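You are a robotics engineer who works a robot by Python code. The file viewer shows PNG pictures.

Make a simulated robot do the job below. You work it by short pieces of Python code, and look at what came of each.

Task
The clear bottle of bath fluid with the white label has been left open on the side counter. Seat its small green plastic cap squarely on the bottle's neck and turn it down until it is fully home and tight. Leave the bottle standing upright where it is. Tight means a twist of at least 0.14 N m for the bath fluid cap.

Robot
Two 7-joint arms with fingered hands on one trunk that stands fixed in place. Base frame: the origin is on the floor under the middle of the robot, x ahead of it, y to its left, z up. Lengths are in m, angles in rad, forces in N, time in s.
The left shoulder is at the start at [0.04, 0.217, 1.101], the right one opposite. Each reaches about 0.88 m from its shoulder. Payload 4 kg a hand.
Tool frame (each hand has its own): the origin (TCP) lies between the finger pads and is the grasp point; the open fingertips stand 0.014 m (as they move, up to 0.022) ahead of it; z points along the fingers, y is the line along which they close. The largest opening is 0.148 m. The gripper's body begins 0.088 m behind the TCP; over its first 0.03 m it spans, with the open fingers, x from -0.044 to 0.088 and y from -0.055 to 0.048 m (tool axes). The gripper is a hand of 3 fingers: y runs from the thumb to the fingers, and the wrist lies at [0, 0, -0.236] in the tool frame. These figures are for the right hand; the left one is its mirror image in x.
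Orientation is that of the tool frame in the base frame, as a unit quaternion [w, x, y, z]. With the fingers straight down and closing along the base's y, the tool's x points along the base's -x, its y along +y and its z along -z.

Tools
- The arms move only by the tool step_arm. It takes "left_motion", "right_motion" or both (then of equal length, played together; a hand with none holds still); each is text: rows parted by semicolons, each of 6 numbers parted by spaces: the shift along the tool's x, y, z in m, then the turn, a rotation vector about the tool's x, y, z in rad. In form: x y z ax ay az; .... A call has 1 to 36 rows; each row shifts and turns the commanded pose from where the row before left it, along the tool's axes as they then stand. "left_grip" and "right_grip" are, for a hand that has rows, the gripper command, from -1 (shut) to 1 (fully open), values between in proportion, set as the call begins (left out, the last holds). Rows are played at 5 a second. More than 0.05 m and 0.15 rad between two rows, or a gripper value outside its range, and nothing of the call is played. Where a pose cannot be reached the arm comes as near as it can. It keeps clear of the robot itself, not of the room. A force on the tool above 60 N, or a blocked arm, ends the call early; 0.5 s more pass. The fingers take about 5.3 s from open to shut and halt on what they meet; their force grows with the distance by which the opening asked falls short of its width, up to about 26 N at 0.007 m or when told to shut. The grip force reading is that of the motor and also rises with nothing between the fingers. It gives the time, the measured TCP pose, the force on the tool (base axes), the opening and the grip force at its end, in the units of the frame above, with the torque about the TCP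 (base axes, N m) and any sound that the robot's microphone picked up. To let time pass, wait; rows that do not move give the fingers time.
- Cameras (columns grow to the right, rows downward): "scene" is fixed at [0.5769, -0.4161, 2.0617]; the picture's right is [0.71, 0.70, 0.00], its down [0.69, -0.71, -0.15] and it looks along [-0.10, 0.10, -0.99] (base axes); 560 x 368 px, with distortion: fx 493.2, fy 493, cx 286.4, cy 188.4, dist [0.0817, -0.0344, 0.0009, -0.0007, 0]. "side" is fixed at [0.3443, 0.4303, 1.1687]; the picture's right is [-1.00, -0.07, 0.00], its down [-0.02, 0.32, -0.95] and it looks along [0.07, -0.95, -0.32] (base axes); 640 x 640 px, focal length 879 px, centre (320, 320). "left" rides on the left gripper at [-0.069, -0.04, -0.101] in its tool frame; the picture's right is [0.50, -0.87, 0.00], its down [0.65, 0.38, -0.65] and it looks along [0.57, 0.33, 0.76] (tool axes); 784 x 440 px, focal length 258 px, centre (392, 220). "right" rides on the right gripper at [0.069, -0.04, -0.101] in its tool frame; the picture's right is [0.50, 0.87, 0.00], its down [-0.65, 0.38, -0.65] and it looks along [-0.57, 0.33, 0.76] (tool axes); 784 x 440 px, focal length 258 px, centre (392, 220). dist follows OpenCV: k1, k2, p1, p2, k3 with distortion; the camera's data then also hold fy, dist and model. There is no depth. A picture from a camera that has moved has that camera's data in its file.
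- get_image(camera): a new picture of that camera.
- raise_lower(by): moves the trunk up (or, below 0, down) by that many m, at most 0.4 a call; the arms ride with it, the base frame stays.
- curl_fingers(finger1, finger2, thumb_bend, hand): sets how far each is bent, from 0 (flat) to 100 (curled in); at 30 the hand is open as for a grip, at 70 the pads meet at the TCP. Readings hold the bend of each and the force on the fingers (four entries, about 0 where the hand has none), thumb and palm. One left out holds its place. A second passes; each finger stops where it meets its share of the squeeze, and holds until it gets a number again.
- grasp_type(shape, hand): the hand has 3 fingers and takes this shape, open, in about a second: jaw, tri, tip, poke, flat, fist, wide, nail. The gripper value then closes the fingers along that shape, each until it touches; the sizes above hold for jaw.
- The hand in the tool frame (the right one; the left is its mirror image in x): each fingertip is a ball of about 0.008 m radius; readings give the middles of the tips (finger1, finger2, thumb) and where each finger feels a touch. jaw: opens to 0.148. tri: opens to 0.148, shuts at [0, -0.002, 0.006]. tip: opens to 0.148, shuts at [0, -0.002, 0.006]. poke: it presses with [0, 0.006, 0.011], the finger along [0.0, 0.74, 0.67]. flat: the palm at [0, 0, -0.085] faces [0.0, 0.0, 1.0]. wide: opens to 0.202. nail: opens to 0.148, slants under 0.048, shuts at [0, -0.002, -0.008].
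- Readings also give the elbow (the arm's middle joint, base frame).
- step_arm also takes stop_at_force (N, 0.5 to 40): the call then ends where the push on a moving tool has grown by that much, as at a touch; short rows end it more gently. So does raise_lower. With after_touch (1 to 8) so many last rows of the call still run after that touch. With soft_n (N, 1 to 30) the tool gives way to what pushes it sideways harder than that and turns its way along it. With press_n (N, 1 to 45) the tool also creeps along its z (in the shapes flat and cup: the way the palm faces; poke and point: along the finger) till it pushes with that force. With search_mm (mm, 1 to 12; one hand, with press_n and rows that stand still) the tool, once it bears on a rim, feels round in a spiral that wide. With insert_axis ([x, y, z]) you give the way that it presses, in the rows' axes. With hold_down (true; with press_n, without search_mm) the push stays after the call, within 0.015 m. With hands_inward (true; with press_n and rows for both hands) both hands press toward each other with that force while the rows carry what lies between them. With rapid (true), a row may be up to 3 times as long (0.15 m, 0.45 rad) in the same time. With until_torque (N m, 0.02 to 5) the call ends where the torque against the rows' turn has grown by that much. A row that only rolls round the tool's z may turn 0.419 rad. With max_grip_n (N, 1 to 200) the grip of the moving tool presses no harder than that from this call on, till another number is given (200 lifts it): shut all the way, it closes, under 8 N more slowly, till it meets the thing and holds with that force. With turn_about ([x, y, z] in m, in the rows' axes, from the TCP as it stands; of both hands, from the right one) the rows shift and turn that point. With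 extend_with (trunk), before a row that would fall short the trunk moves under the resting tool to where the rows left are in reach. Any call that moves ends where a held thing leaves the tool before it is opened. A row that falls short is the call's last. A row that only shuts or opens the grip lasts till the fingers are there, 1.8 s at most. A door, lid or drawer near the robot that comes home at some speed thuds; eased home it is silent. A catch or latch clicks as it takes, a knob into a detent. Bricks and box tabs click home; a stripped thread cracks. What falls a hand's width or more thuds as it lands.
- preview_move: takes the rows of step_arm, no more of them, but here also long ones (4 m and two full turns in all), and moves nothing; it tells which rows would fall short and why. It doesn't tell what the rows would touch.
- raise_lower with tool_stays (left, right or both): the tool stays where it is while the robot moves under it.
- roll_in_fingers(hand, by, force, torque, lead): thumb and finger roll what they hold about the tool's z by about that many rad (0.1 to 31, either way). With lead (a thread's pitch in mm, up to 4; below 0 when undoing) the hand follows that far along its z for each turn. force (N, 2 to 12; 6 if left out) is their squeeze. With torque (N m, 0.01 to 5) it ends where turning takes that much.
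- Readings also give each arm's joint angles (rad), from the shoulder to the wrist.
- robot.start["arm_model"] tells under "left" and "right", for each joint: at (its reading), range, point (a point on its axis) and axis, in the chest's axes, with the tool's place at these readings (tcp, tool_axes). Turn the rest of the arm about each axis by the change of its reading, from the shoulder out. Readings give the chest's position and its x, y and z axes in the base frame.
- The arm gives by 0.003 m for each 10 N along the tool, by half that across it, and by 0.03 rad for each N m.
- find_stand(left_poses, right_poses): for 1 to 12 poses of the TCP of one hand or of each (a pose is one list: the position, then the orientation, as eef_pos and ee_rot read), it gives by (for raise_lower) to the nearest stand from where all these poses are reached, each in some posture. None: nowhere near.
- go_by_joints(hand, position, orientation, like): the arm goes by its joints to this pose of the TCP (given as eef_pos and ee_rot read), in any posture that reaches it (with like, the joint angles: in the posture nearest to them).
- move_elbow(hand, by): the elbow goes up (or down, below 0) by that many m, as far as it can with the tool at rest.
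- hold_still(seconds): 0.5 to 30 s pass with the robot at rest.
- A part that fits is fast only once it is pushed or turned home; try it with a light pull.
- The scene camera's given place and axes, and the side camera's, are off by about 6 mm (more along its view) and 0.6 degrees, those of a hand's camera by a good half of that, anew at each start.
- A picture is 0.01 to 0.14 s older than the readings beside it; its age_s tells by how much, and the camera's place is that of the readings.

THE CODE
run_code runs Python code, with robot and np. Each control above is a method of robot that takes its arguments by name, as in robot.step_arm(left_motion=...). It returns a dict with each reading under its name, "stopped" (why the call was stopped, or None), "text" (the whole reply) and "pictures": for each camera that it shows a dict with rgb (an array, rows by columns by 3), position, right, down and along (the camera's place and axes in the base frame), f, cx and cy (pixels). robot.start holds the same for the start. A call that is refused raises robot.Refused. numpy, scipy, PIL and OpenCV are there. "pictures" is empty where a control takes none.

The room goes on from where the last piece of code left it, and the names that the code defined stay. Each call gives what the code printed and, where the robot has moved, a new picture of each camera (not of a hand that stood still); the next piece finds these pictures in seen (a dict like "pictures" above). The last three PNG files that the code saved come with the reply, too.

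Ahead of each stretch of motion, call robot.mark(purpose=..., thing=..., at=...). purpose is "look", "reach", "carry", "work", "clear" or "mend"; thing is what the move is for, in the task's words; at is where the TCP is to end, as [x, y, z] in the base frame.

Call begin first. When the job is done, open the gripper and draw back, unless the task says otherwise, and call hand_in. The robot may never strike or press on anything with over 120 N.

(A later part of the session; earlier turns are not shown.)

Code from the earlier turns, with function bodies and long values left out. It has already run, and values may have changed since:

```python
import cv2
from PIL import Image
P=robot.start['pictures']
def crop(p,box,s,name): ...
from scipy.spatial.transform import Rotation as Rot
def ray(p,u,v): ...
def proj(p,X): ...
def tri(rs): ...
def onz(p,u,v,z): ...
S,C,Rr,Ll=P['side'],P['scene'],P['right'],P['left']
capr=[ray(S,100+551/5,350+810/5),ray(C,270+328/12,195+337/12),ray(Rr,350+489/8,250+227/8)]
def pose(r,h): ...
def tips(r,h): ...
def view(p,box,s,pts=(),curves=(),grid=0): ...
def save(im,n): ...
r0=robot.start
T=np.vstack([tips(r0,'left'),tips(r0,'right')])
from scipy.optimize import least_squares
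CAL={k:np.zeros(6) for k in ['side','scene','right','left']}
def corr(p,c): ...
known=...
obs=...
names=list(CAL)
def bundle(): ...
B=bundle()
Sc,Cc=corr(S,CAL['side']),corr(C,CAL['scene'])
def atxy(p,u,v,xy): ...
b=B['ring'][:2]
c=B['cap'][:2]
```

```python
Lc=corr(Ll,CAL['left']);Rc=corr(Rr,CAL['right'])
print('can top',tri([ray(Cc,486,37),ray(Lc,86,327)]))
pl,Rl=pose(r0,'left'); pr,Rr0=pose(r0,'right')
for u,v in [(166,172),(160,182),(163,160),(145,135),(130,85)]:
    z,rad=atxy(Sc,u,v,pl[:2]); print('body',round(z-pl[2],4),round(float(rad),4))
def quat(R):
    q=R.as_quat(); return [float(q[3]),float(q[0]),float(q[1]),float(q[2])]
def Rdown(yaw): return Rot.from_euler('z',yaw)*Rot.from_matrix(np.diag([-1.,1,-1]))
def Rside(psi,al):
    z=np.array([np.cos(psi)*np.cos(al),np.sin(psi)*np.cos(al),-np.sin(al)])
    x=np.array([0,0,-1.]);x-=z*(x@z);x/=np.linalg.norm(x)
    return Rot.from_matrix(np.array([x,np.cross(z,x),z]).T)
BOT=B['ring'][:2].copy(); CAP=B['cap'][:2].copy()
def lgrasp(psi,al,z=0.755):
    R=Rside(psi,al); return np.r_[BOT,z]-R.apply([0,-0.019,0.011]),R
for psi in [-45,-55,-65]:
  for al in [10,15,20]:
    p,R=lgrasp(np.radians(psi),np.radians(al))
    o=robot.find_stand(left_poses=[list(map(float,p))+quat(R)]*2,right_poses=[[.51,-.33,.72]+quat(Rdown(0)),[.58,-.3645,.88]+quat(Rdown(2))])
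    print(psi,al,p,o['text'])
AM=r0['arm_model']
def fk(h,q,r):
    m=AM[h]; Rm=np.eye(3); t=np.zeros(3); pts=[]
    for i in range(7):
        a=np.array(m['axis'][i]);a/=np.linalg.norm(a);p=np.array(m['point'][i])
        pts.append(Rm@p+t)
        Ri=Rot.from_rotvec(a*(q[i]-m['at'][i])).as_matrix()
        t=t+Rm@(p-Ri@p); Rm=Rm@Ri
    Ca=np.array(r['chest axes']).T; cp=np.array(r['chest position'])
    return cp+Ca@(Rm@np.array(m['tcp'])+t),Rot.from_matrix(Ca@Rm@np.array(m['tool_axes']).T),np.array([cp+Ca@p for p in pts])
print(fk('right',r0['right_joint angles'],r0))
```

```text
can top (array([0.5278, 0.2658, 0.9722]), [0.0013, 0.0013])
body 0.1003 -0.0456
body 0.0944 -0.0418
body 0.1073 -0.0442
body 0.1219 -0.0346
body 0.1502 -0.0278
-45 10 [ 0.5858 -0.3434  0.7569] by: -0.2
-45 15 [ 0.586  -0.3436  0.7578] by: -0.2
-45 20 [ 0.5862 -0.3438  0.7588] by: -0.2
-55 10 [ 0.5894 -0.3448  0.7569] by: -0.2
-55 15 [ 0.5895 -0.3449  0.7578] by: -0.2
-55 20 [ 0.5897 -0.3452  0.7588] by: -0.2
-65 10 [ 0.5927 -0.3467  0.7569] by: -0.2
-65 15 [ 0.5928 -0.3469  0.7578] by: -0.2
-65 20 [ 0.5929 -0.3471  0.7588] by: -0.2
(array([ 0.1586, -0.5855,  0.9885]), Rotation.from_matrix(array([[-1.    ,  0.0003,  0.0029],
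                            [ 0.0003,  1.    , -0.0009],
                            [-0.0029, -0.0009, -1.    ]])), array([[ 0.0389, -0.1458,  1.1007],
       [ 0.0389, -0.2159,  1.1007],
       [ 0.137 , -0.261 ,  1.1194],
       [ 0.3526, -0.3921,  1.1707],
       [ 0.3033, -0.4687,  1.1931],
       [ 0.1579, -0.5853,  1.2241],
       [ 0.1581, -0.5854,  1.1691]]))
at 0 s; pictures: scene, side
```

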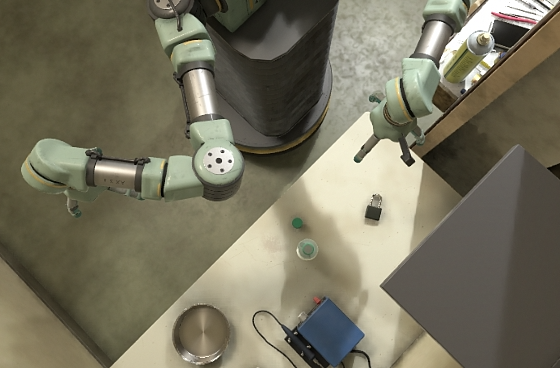

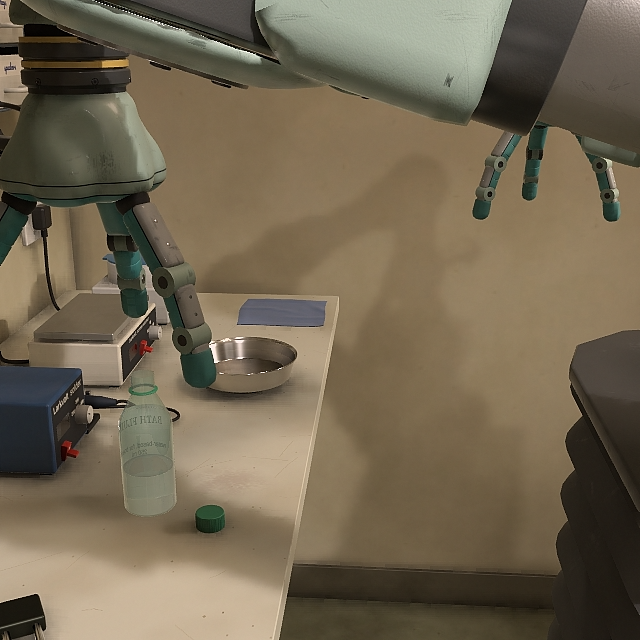

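```python
from scipy.spatial.transform import Slerp
def ik(h,p,R,q0,r,w=0.003):
    lo,hi=np.array(AM[h]['range']).T
    def f(q):
        a,b,_=fk(h,q,r); return np.r_[a-p,0.2*(b*R.inv()).as_rotvec(),w*(q-q0)]
    o=least_squares(f,np.clip(q0,lo+1e-3,hi-1e-3),bounds=(lo,hi)); return o.x,np.linalg.norm(o.fun[:6])
def rows(p0,R0,way):
    out=[];p,R=np.array(p0),R0
    for p1,R1 in way:
        out.append(np.r_[R.inv().apply(np.array(p1)-p),(R.inv()*R1).as_rotvec()]);p,R=np.array(p1),R1
    return np.array(out)
def txt(a): return '; '.join(' '.join('%.5f'%v for v in r) for r in a)
def ease(n):
    t=np.arange(1,n+1)/n; return 0.35*t+0.65*(1-np.cos(np.pi*t))/2
def bez(ps,t):
    ps=[np.array(p,float) for p in ps]
    while len(ps)>1: ps=[a*(1-t)+b*t for a,b in zip(ps,ps[1:])]
    return ps[0]
def path(ps,R0,R1,n):
    s=Slerp([0,1],Rot.concatenate([R0,R1])); return [(bez(ps,t),s(min(t,1))) for t in ease(n)]
for dz in [-0.13,-0.2]:
    rr=dict(r0); rr['chest position']=np.array(r0['chest position'])+[0,0,dz]
    print('dz',dz)
    q=np.array(r0['right_joint angles'])
    W=path([pr+[0,0,dz],[.51,-.33,.785]],Rr0,Rdown(0),8)+[([.51,-.33,.72],Rdown(0)),([.52,-.335,.89],Rdown(0)),([.58,-.3645,.89],Rdown(0)),([.58,-.3645,.855],Rdown(0))]
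    for i,(p,R) in enumerate(W):
        q,e=ik('right',np.array(p),R,q,rr)
        if i in(3,7,8,9,10,11): print(' R',np.round(p,3),np.round(q,2),round(e,4),fk('right',q,rr)[2][3])
    q=np.array(r0['left_joint angles']); pg,Rg=lgrasp(np.radians(-55),np.radians(15))
    for i,(p,R) in enumerate(path([pl+[0,0,dz],pg-Rg.apply([0,0,.06])],Rl,Rg,8)+[(pg,Rg)]):
        q,e=ik('left',np.array(p),R,q,rr)
        if i in(1,3,5,7,8): print(' L',np.round(p,3),np.round(q,2),round(e,4),fk('left',q,rr)[2][3])
o=robot.preview_move(right_motion=txt(rows(pr,Rr0,path([pr,[.51,-.33,.985]],Rr0,Rdown(0),14))));print(o)
```

```text
dz -0.13
 R [ 0.337 -0.459  0.82 ] [ 1.54 -0.11  1.24  2.04  0.53  2.41 -1.29] 0.0 [ 0.4052 -0.2035  0.9676]
 R [ 0.51  -0.33   0.785] [ 1.34 -0.36  1.03  1.64  0.6   2.74 -0.78] 0.0 [ 0.3834 -0.11    0.904 ]
 R [ 0.51 -0.33  0.72] [ 1.14 -0.33  0.94  1.65  0.75  2.79 -0.74] 0.0 [ 0.3675 -0.1191  0.8404]
 R [ 0.52  -0.335  0.89 ] [ 1.63 -0.34  1.14  1.48  0.37  2.74 -0.76] 0.0001 [ 0.391  -0.1195  1.003 ]
 R [ 0.58  -0.364  0.89 ] [ 1.61 -0.15  1.04  1.1   0.5   2.86 -0.63] 0.0 [ 0.4031 -0.1878  1.0008]
 R [ 0.58  -0.364  0.855] [ 1.52 -0.15  0.99  1.15  0.58  2.86 -0.64] 0.0 [ 0.4041 -0.1854  0.9679]
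 L [ 0.525 -0.11   0.845] [ 1.81  0.   -1.58  1.38 -2.05  1.73 -0.86] 0.0 [0.394  0.1871 1.0569]
 L [ 0.537 -0.183  0.817] [ 1.65  0.01 -1.58  1.61 -2.45  1.39 -0.66] 0.0 [0.4032 0.1894 1.0013]
 L [ 0.549 -0.256  0.789] [ 1.59 -0.04 -1.8   1.59 -2.86  0.89 -0.33] 0.0056 [0.4027 0.1719 0.9692]
 L [ 0.556 -0.297  0.773] [ 0.85 -0.17 -0.99  1.4  -2.86  0.78 -1.58] 0.0142 [0.3168 0.1322 0.7474]
 L [ 0.589 -0.345  0.758] [ 0.89 -0.34 -0.95  1.07 -2.86  0.61 -1.6 ] 0.0037 [0.3105 0.0728 0.7714]
dz -0.2
 R [ 0.337 -0.459  0.785] [ 1.62 -0.11  1.21  2.    0.44  2.41 -1.29] 0.0 [ 0.4041 -0.2043  0.9296]
 R [ 0.51  -0.33   0.785] [ 1.52 -0.37  1.09  1.58  0.42  2.76 -0.82] 0.0 [ 0.3896 -0.1096  0.8983]
 R [ 0.51 -0.33  0.72] [ 1.34 -0.36  1.02  1.64  0.56  2.78 -0.82] 0.0 [ 0.3841 -0.1114  0.8356]
 R [ 0.52  -0.335  0.89 ] [ 1.81 -0.31  1.21  1.34  0.2   2.79 -0.76] 0.0001 [ 0.3822 -0.1295  0.9956]
 R [ 0.58  -0.364  0.89 ] [ 1.8  -0.11  1.15  0.92  0.36  2.86 -0.56] 0.0001 [ 0.3923 -0.2022  0.997 ]
 R [ 0.58  -0.364  0.855] [ 1.71 -0.14  1.1   1.02  0.44  2.84 -0.59] 0.0 [ 0.399  -0.1928  0.9648]
 L [ 0.525 -0.11   0.788] [ 1.83 -0.   -1.57  1.36 -2.03  1.75 -0.88] 0.0 [0.3917 0.1861 0.9952]
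 L [ 0.537 -0.183  0.782] [ 1.72  0.01 -1.54  1.59 -2.38  1.42 -0.7 ] 0.0 [0.4004 0.1889 0.9548]
 L [ 0.549 -0.256  0.777] [ 1.52 -0.02 -1.55  1.63 -2.83  1.07 -0.63] 0.0 [0.4032 0.1801 0.8828]
 L [ 0.556 -0.297  0.773] [ 1.2  -0.08 -1.27  1.48 -2.86  0.82 -1.1 ] 0.0126 [0.3797 0.1599 0.7785]
 L [ 0.589 -0.345  0.758] [ 1.19 -0.24 -1.26  1.17 -2.86  0.66 -1.12] 0.0034 [0.3648 0.1012 0.7794]
{'stopped': None, 'text': 'every row is in reach\nright fingertips at the last pose, as now bent (base frame): [[0.438, -0.287, 0.981], [0.58, -0.287, 0.982], [0.509, -0.41, 0.982]]', 'every row is in reach': '', 'right fingertips at the last pose, as now bent (base frame)': [[0.438, -0.287, 0.981], [0.58, -0.287, 0.982], [0.509, -0.41, 0.982]], 'pictures': {}}
at 0 s; pictures: scene, side
```

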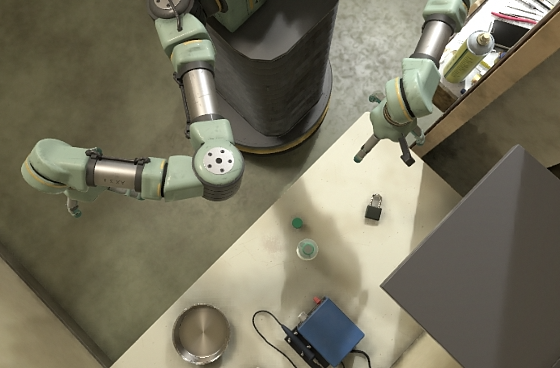

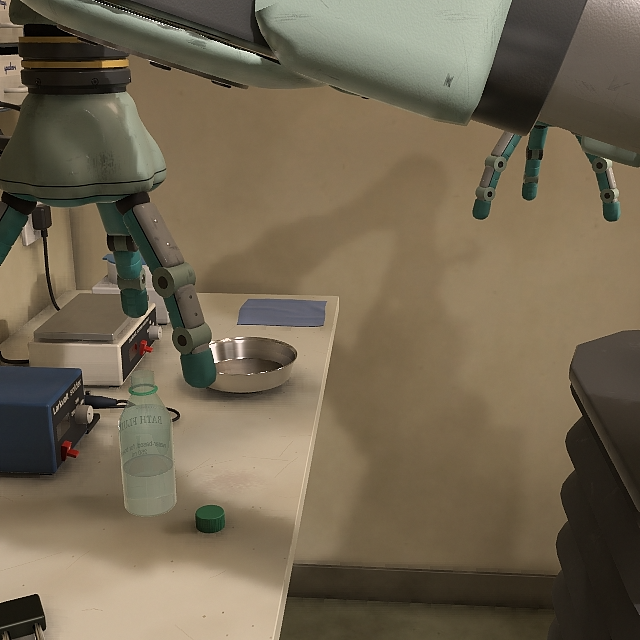

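```python
rng=np.random.default_rng(0)
def margin(h,q):
    lo,hi=np.array(AM[h]['range']).T; return np.minimum(q-lo,hi-q)
def allik(h,p,R,rr,n=60):
    lo,hi=np.array(AM[h]['range']).T; out=[]
    for i in range(n):
        q,e=ik(h,np.array(p),R,rng.uniform(lo,hi),rr,w=0.001)
        if e<1e-3 and all(np.abs(q-o).max()>.35 for o in out): out.append(q)
    return sorted(out,key=lambda q:(np.sign(q[5]),q[2]))
def chest(dz):
    rr=dict(r0); rr['chest position']=np.array(r0['chest position'])+[0,0,dz]; return rr
rr=chest(-0.15)
print('right over neck')
for q in allik('right',[.58,-.3645,.87],Rdown(0),rr): print(np.round(q,2),fk('right',q,rr)[2][3],round(margin('right',q)[:6].min(),2))
print('left')
for q in allik('left',pg,Rg,rr): print(np.round(q,2),fk('left',q,rr)[2][3],round(margin('left',q).min(),2))
```

```text
right over neck
[ 2.08  0.68 -2.08  1.1   2.63 -1.96 -0.61] [ 0.3081 -0.4256  1.0846] 0.23
[ 1.81  0.73 -1.48  1.1   2.52 -2.38 -0.29] [ 0.323  -0.4361  1.0224] 0.34
[ 1.62  0.68 -1.07  1.1   2.64 -2.86  0.09] [ 0.3376 -0.4261  0.9808] 0.0
[-1.15  2.43  1.27  1.1   2.57 -2.09 -0.5 ] [ 0.3124 -0.4327  1.0628] 0.0
[ 2.08 -0.15  2.07  1.09 -1.65 -1.78 -1.8 ] [ 0.3653 -0.1859  1.1147] 0.25
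[ 2.25  0.01  2.57  1.1  -2.25 -1.51 -1.67] [ 0.3382 -0.2359  1.1613] 0.0
[ 2.25  0.55 -2.57  1.1  -1.29  1.67  1.24] [ 0.3033 -0.3926  1.1329] 0.0
[ 1.9   0.73 -1.67  1.1  -2.2   2.23  1.15] [ 0.3174 -0.436   1.042 ] 0.63
[ 1.69  0.71 -1.22  1.1  -2.79  2.64  0.85] [ 0.332  -0.4314  0.9956] 0.07
[-0.95  2.53  0.77  1.1  -1.5   1.78  1.26] [ 0.3042 -0.4088  1.1144] 0.04
[ 1.61 -0.15  1.04  1.1   0.5   2.86 -0.63] [ 0.4031 -0.1879  0.9808] 0.0
[ 1.79 -0.21  1.43  1.1   0.62  2.31 -0.19] [ 0.3933 -0.1701  1.0321] 0.19
[ 2.11 -0.14  2.14  1.1   0.34  1.73  0.29] [ 0.3615 -0.1913  1.123 ] 0.26
left
[ 1.67 -0.37 -2.27  1.12 -0.13 -0.53 -2.12] [0.3715 0.0636 0.964 ] 0.03
[ 1.46 -0.26 -1.89  1.12  0.1  -0.48 -2.85] [0.3817 0.0966 0.9025] 0.14
[ 1.15 -0.24 -1.37  1.12  0.43 -0.55  2.52] [0.3587 0.1022 0.8132] 0.16
[ 0.83 -0.4  -0.79  1.12  0.57 -0.73  1.75] [0.2944 0.0547 0.7442] 0.0
[ 1.57 -0.3  -2.08  1.12  2.86  0.5   0.41] [0.3797 0.0832 0.9343] 0.0
at 0 s; pictures: none, as the robot has not moved
```

```python
def ikc(h,p,R,q0,r):
    lo,hi=np.array(AM[h]['range']).T
    def f(q):
        a,b,_=fk(h,q,r); m=np.minimum(q-lo,hi-q)
        return np.r_[a-p,0.2*(b*R.inv()).as_rotvec(),0.001*(q-q0),0.01*np.maximum(0,0.45-m)]
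    o=least_squares(f,np.clip(q0,lo+1e-3,hi-1e-3),bounds=(lo,hi)); return o.x,np.linalg.norm(o.fun[:6])
for dz in [-0.1,-0.2]:
  rr=chest(dz)
  for psi in [-35,-45,-55,-65,-75]:
    for al in [15,22]:
        pg,Rg=lgrasp(np.radians(psi),np.radians(al)); q=np.array(r0['left_joint angles']); s=''
        for i,(p,R) in enumerate(path([pl+[0,0,dz],pg-Rg.apply([0,0,.06])],Rl,Rg,4)+[(pg,Rg)]):
            q,e=ikc('left',np.array(p),R,q,rr)
            if i>=3: s+=f' {np.round(q,2)} {e:.3f}'
        print(dz,psi,al,s,np.round(fk('left',q,rr)[2][3],2))
```

```text
-0.1 -35 15  [ 1.76 -0.4  -2.14  1.38 -2.86  0.98  0.1 ] 0.052 [ 1.54 -0.4  -2.02  1.05 -2.86  0.77 -0.13] 0.048 [0.36 0.05 0.98]
-0.1 -35 22  [ 1.75 -0.4  -2.13  1.38 -2.86  1.    0.08] 0.027 [ 1.52 -0.4  -1.99  1.06 -2.86  0.82 -0.19] 0.027 [0.36 0.05 0.97]
-0.1 -45 15  [ 1.79 -0.4  -2.23  1.34 -2.86  0.78  0.19] 0.053 [ 1.5  -0.4  -2.02  0.96 -2.86  0.56 -0.14] 0.040 [0.36 0.05 0.96]
-0.1 -45 22  [ 1.76 -0.35 -2.16  1.37 -2.86  0.77  0.1 ] 0.028 [ 1.53 -0.4  -2.06  1.01 -2.86  0.61 -0.1 ] 0.016 [0.36 0.05 0.97]
-0.1 -55 15  [ 0.71 -0.23 -0.86  1.36 -2.86  0.75 -1.79] 0.012 [ 0.84 -0.35 -0.96  1.01 -2.86  0.53 -1.6 ] 0.001 [0.3  0.07 0.79]
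-0.1 -55 22  [ 1.13 -0.1  -1.37  1.36 -2.86  0.76 -1.08] 0.009 [ 1.15 -0.27 -1.43  1.01 -2.82  0.55 -1.02] 0.001 [0.35 0.09 0.86]
-0.1 -65 15  [ 1.02 -0.07 -1.26  1.27 -2.51  0.45 -1.49] 0.000 [ 1.19 -0.25 -1.56  0.88 -2.14  0.13 -1.43] 0.000 [0.36 0.1  0.87]
-0.1 -65 22  [ 1.23 -0.06 -1.49  1.27 -2.48  0.48 -1.22] 0.000 [ 1.25 -0.27 -1.57  0.88 -2.05  0.3  -1.53] 0.000 [0.37 0.09 0.89]
-0.1 -75 15  [ 1.41 -0.09 -1.92  1.06 -2.42 -0.19 -0.65] 0.000 [ 1.37 -0.36 -2.08  0.6  -2.44 -0.42 -0.34] 0.000 [0.36 0.06 0.92]
-0.1 -75 22  [ 1.25 -0.09 -1.46  1.06 -1.6   0.45 -2.15] 0.000 [ 1.2  -0.34 -1.35  0.61 -1.33  0.54 -2.65] 0.001 [0.35 0.07 0.89]
-0.2 -35 15  [ 1.99 -0.4  -2.11  1.5  -2.86  1.05  0.21] 0.026 [ 1.76 -0.4  -2.02  1.2  -2.86  0.9  -0.02] 0.026 [0.36 0.05 0.95]
-0.2 -35 22  [ 1.99 -0.4  -2.11  1.5  -2.86  1.05  0.21] 0.001 [ 1.71 -0.4  -1.94  1.18 -2.86  0.97 -0.16] 0.005 [0.36 0.05 0.93]
-0.2 -45 15  [ 1.93 -0.3  -2.08  1.48 -2.86  0.83  0.13] 0.033 [ 1.79 -0.4  -2.11  1.16 -2.86  0.66  0.11] 0.023 [0.36 0.05 0.96]
-0.2 -45 22  [ 1.89 -0.25 -2.02  1.5  -2.86  0.84  0.03] 0.008 [ 1.67 -0.33 -1.9   1.19 -2.86  0.75 -0.2 ] 0.001 [0.38 0.07 0.92]
-0.2 -55 15  [ 1.2  -0.08 -1.26  1.48 -2.86  0.82 -1.11] 0.013 [ 1.2  -0.24 -1.28  1.17 -2.86  0.65 -1.08] 0.003 [0.37 0.1  0.78]
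-0.2 -55 22  [ 1.52 -0.08 -1.6   1.47 -2.8   0.79 -0.67] 0.001 [ 1.49 -0.24 -1.64  1.14 -2.67  0.6  -0.73] 0.000 [0.39 0.1  0.87]
-0.2 -65 15  [ 1.26 -0.03 -1.34  1.4  -2.55  0.57 -1.22] 0.000 [ 1.37 -0.2  -1.54  1.06 -2.34  0.31 -1.14] 0.000 [0.38 0.11 0.83]
-0.2 -65 22  [ 1.49 -0.05 -1.56  1.36 -2.37  0.54 -1.08] 0.000 [ 1.46 -0.23 -1.57  1.02 -2.1   0.42 -1.34] 0.000 [0.39 0.11 0.86]
-0.2 -75 15  [ 1.34 -0.03 -1.4   1.2  -1.65  0.41 -1.99] 0.000 [ 1.36 -0.24 -1.46  0.85 -1.18  0.38 -2.44] 0.000 [0.38 0.1  0.83]
-0.2 -75 22  [ 1.45 -0.06 -1.47  1.16 -1.65  0.52 -1.93] 0.000 [ 1.44 -0.27 -1.51  0.81 -1.31  0.5  -2.29] 0.000 [0.38 0.09 0.86]
at 0 s; pictures: none, as the robot has not moved
```

```python
save(view(Lc,(0,20,330,360),4),'a.png'); save(view(Rc,(580,280,730,440),7),'b.png'); save(view(Cc,(400,0,560,170),7),'c.png')
```

```text
at 0 s; pictures: a.png, b.png, c.png
```

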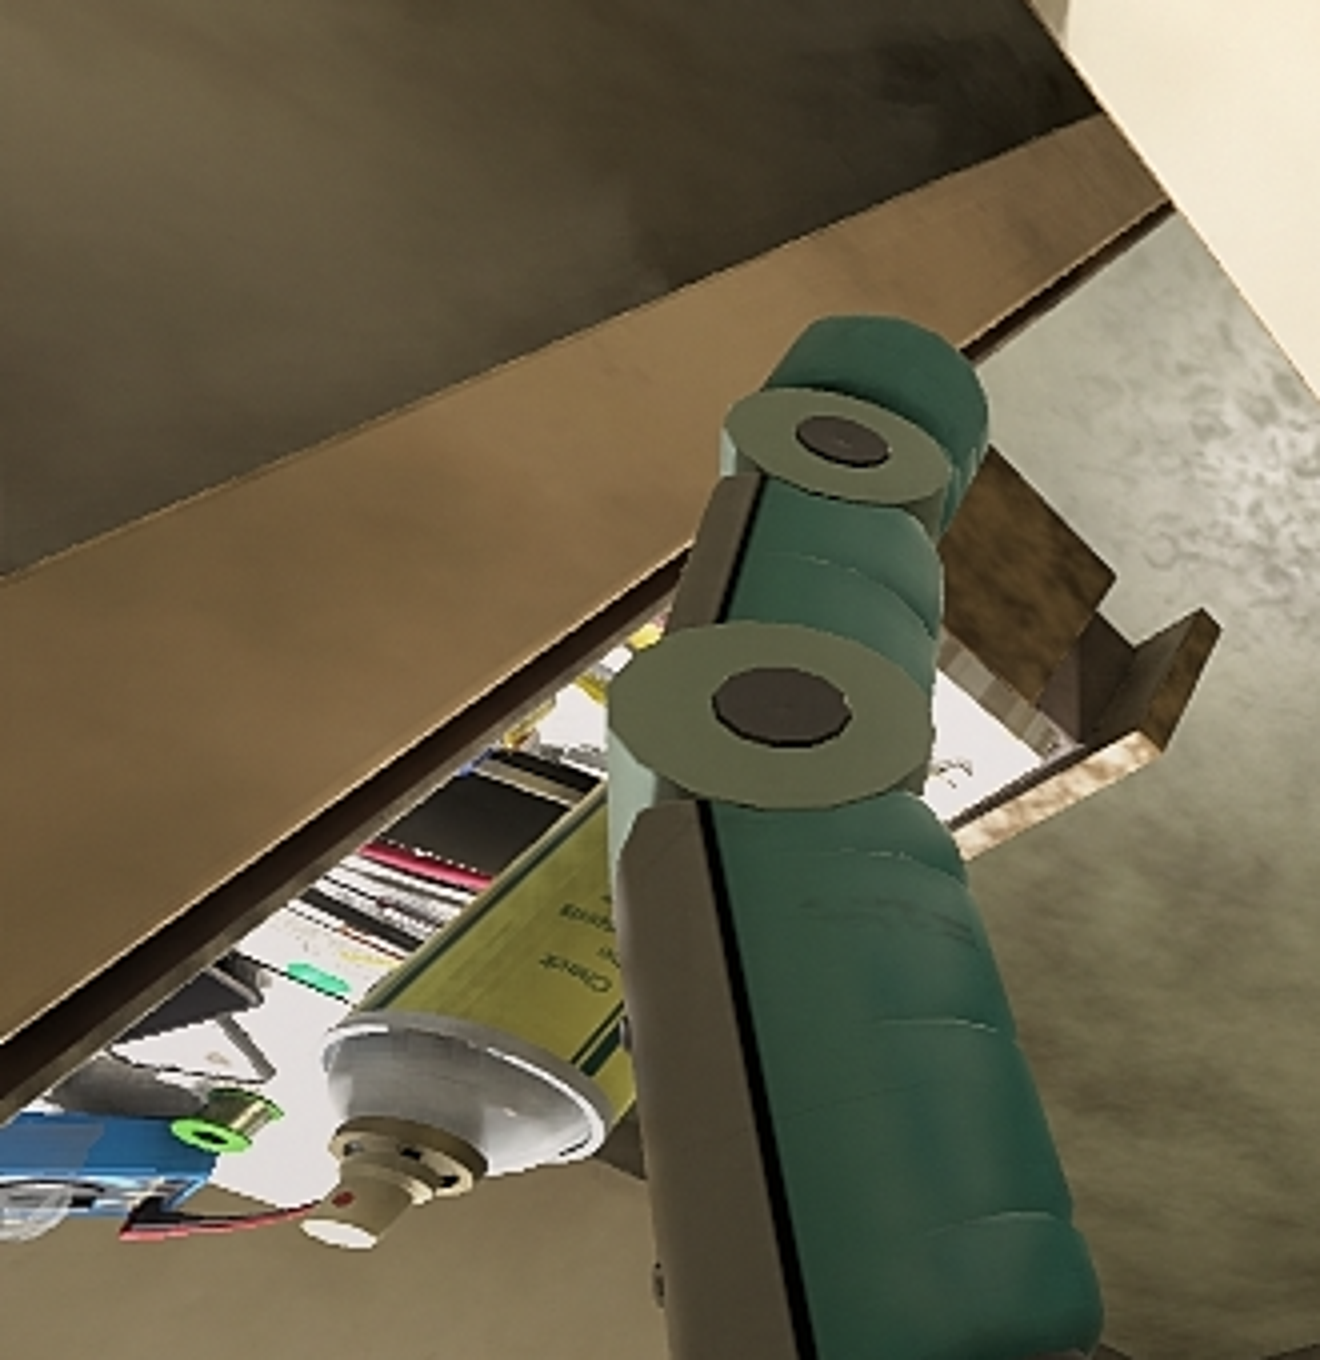

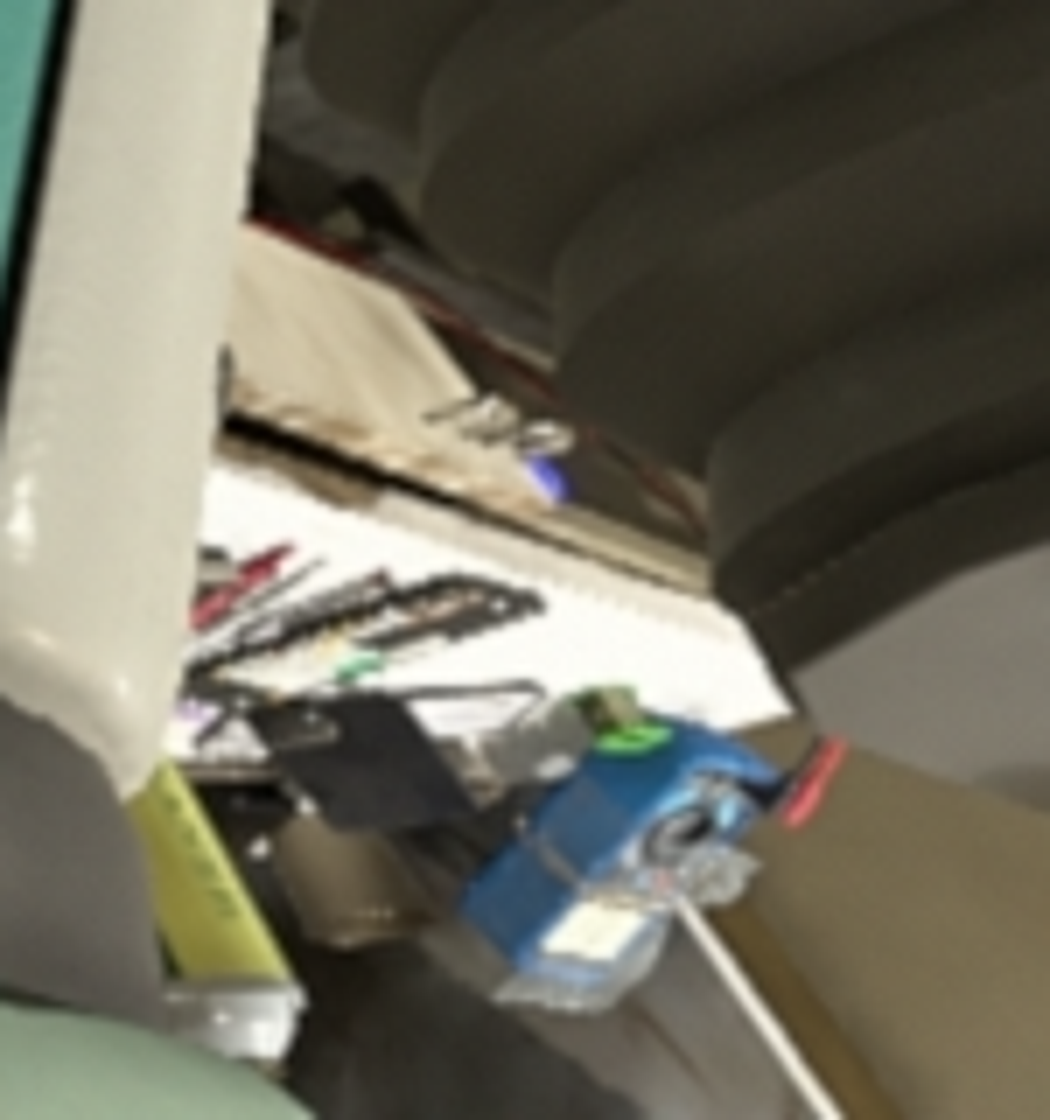

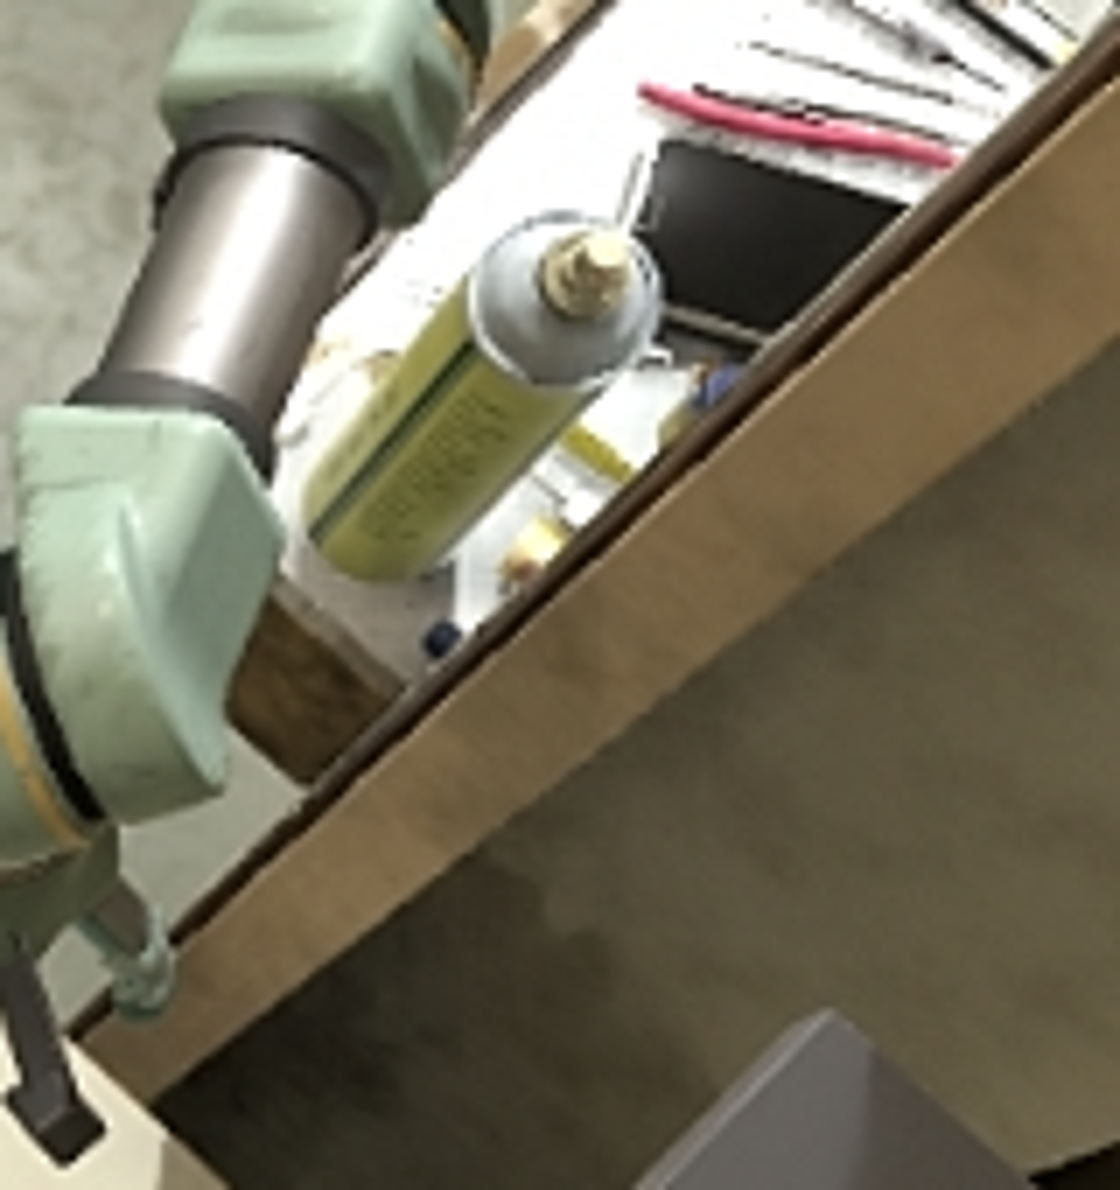

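```python
PSI,AL=np.radians(-66),np.radians(19)
pg,Rg=lgrasp(PSI,AL)
for dz in [0.05,0.1,0.15,0.2]:
    up=np.array([0,0,dz])
    print(dz,robot.find_stand(left_poses=[list(map(float,pg+up))+quat(Rg)])['text'])
    W=path([pl,pg+up-Rg.apply([0,0,.06])],Rl,Rg,16)+[(pg+up,Rg)]
    print('  L',robot.preview_move(left_motion=txt(rows(pl,Rl,W)))['text'])
    W=path([pr,np.r_[CAP,.785]+up],Rr0,Rdown(0),14)+[(np.array(p)+up,Rdown(0)) for p in([.51,-.33,.72],[.51,-.33,.80],[.52,-.335,.885],[.58,-.3645,.885],[.58,-.3645,.85])]
    print('  R',robot.preview_move(right_motion=txt(rows(pr,Rr0,W)))['text'])
```

```text
0.05 by: -0.2
  L every row is in reach
left fingertips at the last pose, as now bent (base frame): [[0.641, -0.356, 0.875], [0.622, -0.314, 0.741], [0.519, -0.385, 0.808]]
  R every row is in reach
right fingertips at the last pose, as now bent (base frame): [[0.508, -0.322, 0.896], [0.65, -0.322, 0.897], [0.579, -0.445, 0.897]]
0.1 by: -0.1
  L every row is in reach
left fingertips at the last pose, as now bent (base frame): [[0.641, -0.356, 0.925], [0.622, -0.314, 0.791], [0.519, -0.385, 0.858]]
  R every row is in reach
right fingertips at the last pose, as now bent (base frame): [[0.508, -0.322, 0.946], [0.65, -0.322, 0.947], [0.579, -0.445, 0.947]]
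0.15 by: -0.1
  L every row is in reach
left fingertips at the last pose, as now bent (base frame): [[0.641, -0.356, 0.975], [0.622, -0.313, 0.841], [0.519, -0.384, 0.908]]
  R every row is in reach
right fingertips at the last pose, as now bent (base frame): [[0.508, -0.322, 0.996], [0.65, -0.322, 0.996], [0.579, -0.445, 0.996]]
0.2 by: 0.0
  L every row is in reach
left fingertips at the last pose, as now bent (base frame): [[0.641, -0.355, 1.025], [0.622, -0.313, 0.891], [0.519, -0.384, 0.958]]
  R every row is in reach
right fingertips at the last pose, as now bent (base frame): [[0.507, -0.321, 1.047], [0.649, -0.321, 1.047], [0.578, -0.444, 1.047]]
at 0 s; pictures: scene, side
```

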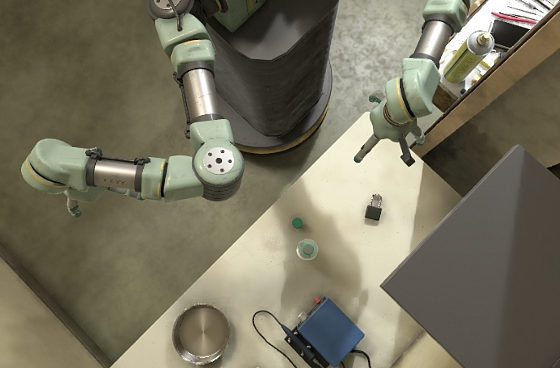

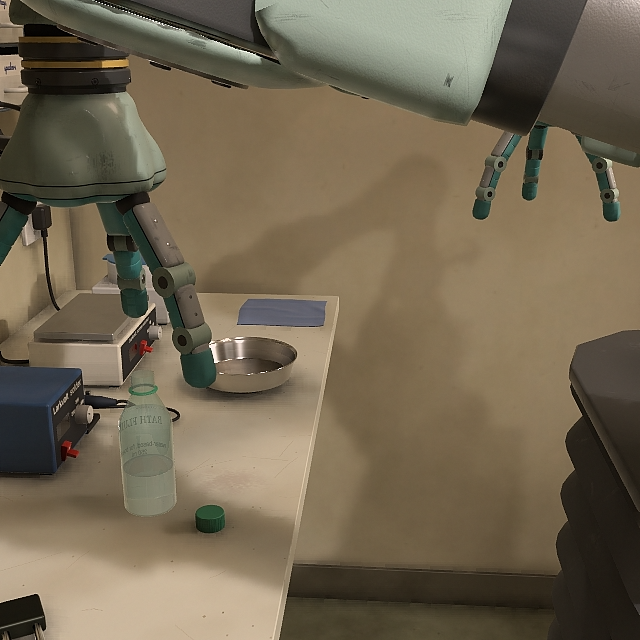

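```python
def show(r,hs=('left','right')):
    print('stopped:',r['stopped'],'t',r.get('time_s'))
    for l in r['text'].split('\n'):
        if any(l.startswith(h) for h in hs) or not (l.startswith('left_') or l.startswith('right_')): print(' ',l)
def gv(w): return 2*w/0.148-1
hov=np.r_[CAP,0.76]
robot.mark(purpose='reach',thing='green cap',at=list(map(float,hov)))
r=robot.raise_lower(by=-0.18); show(r)
p,R=pose(r,'right')
W=path([p,[0.49,-0.335,0.83],hov],R,Rdown(0),18); a=rows(p,R,W)
print(np.linalg.norm(a[:,:3],axis=1).max())
pv=robot.preview_move(right_motion=txt(a)); print(pv['text'])
if r['stopped'] is None and 'every row' in pv['text']:
    r=robot.step_arm(right_motion=txt(a),right_grip=gv(0.052)); show(r)
```

```text
stopped: None t 3.0
  time_s: 3.0
  left_eef_pos: [0.5172, -0.0678, 0.8121]
  left_ee_rot: [0.0, -0.001, 1.0, 0.0]
  left_force: [-0.6, 1.4, 0.6]
  left_ft_torque: [0.04, 0.02, 0.01]
  left_opening: 0.1481
  left_grasp_force: 0.0
  left_shape: jaw
  left_bend: [30.0, 30.0, 30.0]
  left_finger forces: [0.0, 0.0, 0.0, 0.0, 0.1, 0.1]
  left_fingertips: [[-0.071, 0.0412, 0.006], [0.0708, 0.0417, 0.0061], [-0.001, -0.0822, 0.0057]]
  left_joint angles: [1.881, -0.01, -1.649, 1.203, -1.895, 1.962, -1.004]
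  left_elbow: [0.3894, 0.1825, 1.0327]
  right_eef_pos: [0.1637, -0.588, 0.806]
  right_ee_rot: [-0.001, 0.0, 1.0, 0.001]
  right_force: [-0.2, 0.0, -0.6]
  right_ft_torque: [-0.02, -0.01, 0.0]
  right_opening: 0.1479
  right_grasp_force: 0.0
  right_shape: jaw
  right_bend: [30.0, 30.0, 30.0]
  right_finger forces: [0.1, 0.0, 0.0, 0.1, 0.0, 0.0]
  right_fingertips: [[0.0708, 0.0409, 0.0053], [-0.0707, 0.0413, 0.0063], [-0.0006, -0.0819, 0.0064]]
  right_joint angles: [1.759, 0.422, 1.23, 1.988, 0.555, 2.159, -1.642]
  right_elbow: [0.3541, -0.392, 0.9904]
  trunk travel left (down, up): [-0.091, 0.415]
  chest position: [0.0036, -0.0018, 0.9193]
  chest axes: [[1.0, 0.0, -0.0042], [0.0, 1.0, 0.0021], [0.0042, -0.0021, 1.0]]
0.041596951179284636
every row is in reach
right fingertips at the last pose, as now bent (base frame): [[0.438, -0.288, 0.755], [0.58, -0.288, 0.755], [0.509, -0.411, 0.755]]
stopped: None t 7.8
  time_s: 7.8
  left_eef_pos: [0.5178, -0.068, 0.8113]
  left_ee_rot: [0.0, -0.001, 1.0, 0.001]
  left_force: [0.8, 0.8, 0.0]
  left_ft_torque: [0.0, -0.03, -0.01]
  left_opening: 0.1481
  left_grasp_force: 0.1
  left_shape: jaw
  left_bend: [30.0, 30.0, 30.0]
  left_finger forces: [0.0, 0.0, 0.1, 0.0, 0.0, 0.0]
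  left_fingertips: [[-0.071, 0.0412, 0.006], [0.0708, 0.0417, 0.0061], [-0.001, -0.0822, 0.0057]]
  left_joint angles: [1.883, -0.012, -1.649, 1.201, -1.895, 1.963, -1.004]
  left_elbow: [0.3879, 0.1834, 1.0268]
  right_eef_pos: [0.5088, -0.329, 0.7599]
  right_ee_rot: [0.001, -0.001, 1.0, -0.001]
  right_force: [0.0, 0.4, -1.1]
  right_ft_torque: [0.02, -0.01, 0.02]
  right_opening: 0.0518
  right_grasp_force: 0.1
  right_shape: jaw
  right_bend: [56.0, 56.0, 56.0]
  right_finger forces: [0.0, 0.0, 0.1, 0.0, 0.1, 0.0]
  right_fingertips: [[0.0292, 0.0165, 0.0047], [-0.0286, 0.0167, 0.0055], [0.0, -0.0343, 0.0059]]
  right_joint angles: [1.443, -0.4, 1.112, 1.656, 0.588, 2.616, -0.716]
  right_elbow: [0.3861, -0.0982, 0.8918]
  right joints allow a turn about the tool's z of: [3.84, -2.269]
  trunk travel left (down, up): [-0.091, 0.415]
  chest position: [0.0044, -0.0008, 0.9198]
  chest axes: [[1.0, 0.0, -0.0052], [0.0, 1.0, 0.0006], [0.0052, -0.0006, 1.0]]
at 8 s; pictures: scene, right, left, side
```

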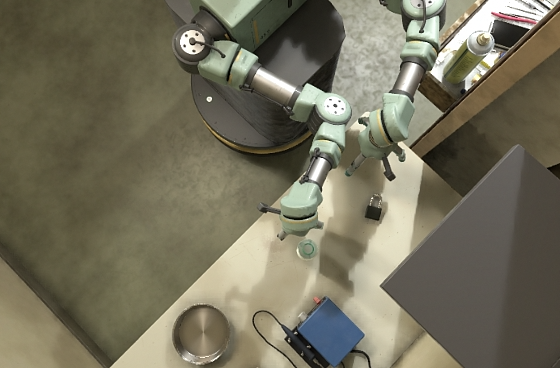

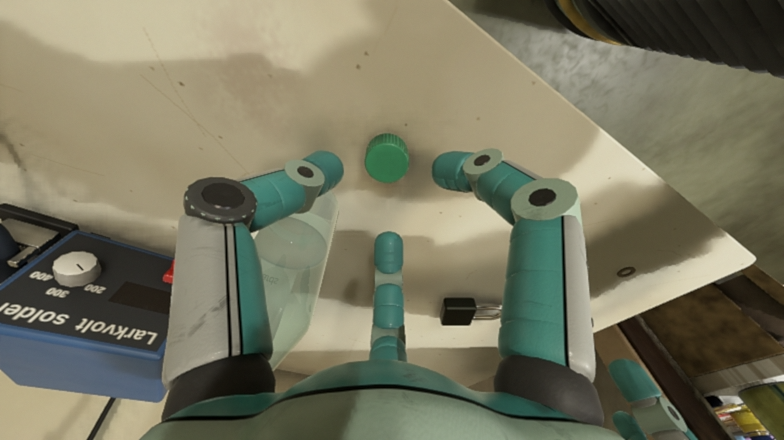

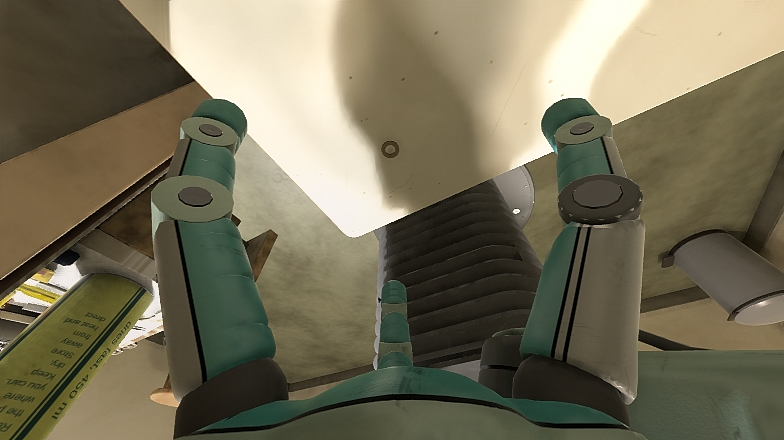

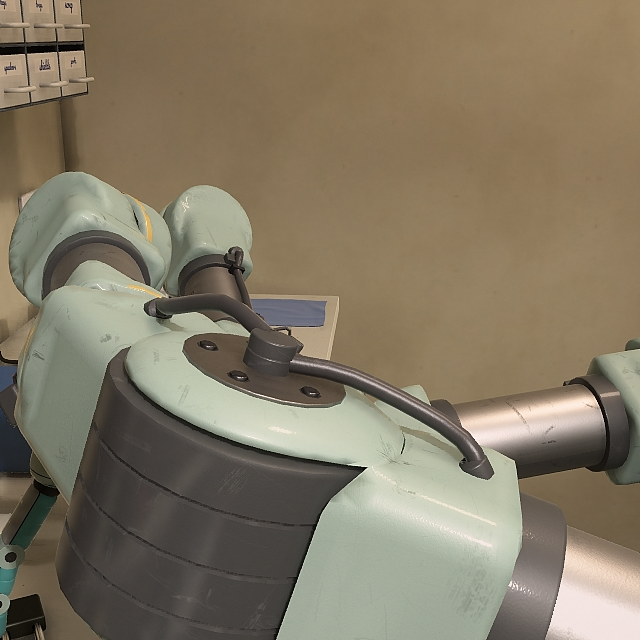

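```python
r1=r; P1=dict(seen)
def circ(c,rad,n=48,ax=None):
    t=np.linspace(0,2*np.pi,n,endpoint=False); X=np.c_[np.cos(t),np.sin(t),0*t]*rad
    if ax is not None: X=ax.apply(X)
    return X+np.array(c)
R1=corr(P1['right'],CAL['right']); L1=corr(P1['left'],CAL['left'])
T1=tips(r1,'right')
save(view(R1,(300,110,480,270),8,list(T1)+[B['cap']],[circ(B['cap'],.0148),circ(B['cap']-[0,0,.0155],.0148)]),'a.png')
save(view(R1,(230,170,370,390),6,[],[circ(np.r_[BOT,z],.0268) for z in(.699,.745,.795)]),'b.png')
save(view(L1,(330,110,450,250),8,[B['washer'],B['corner']]),'c.png')
```

```text
at 8 s; pictures: a.png, b.png, c.png
```

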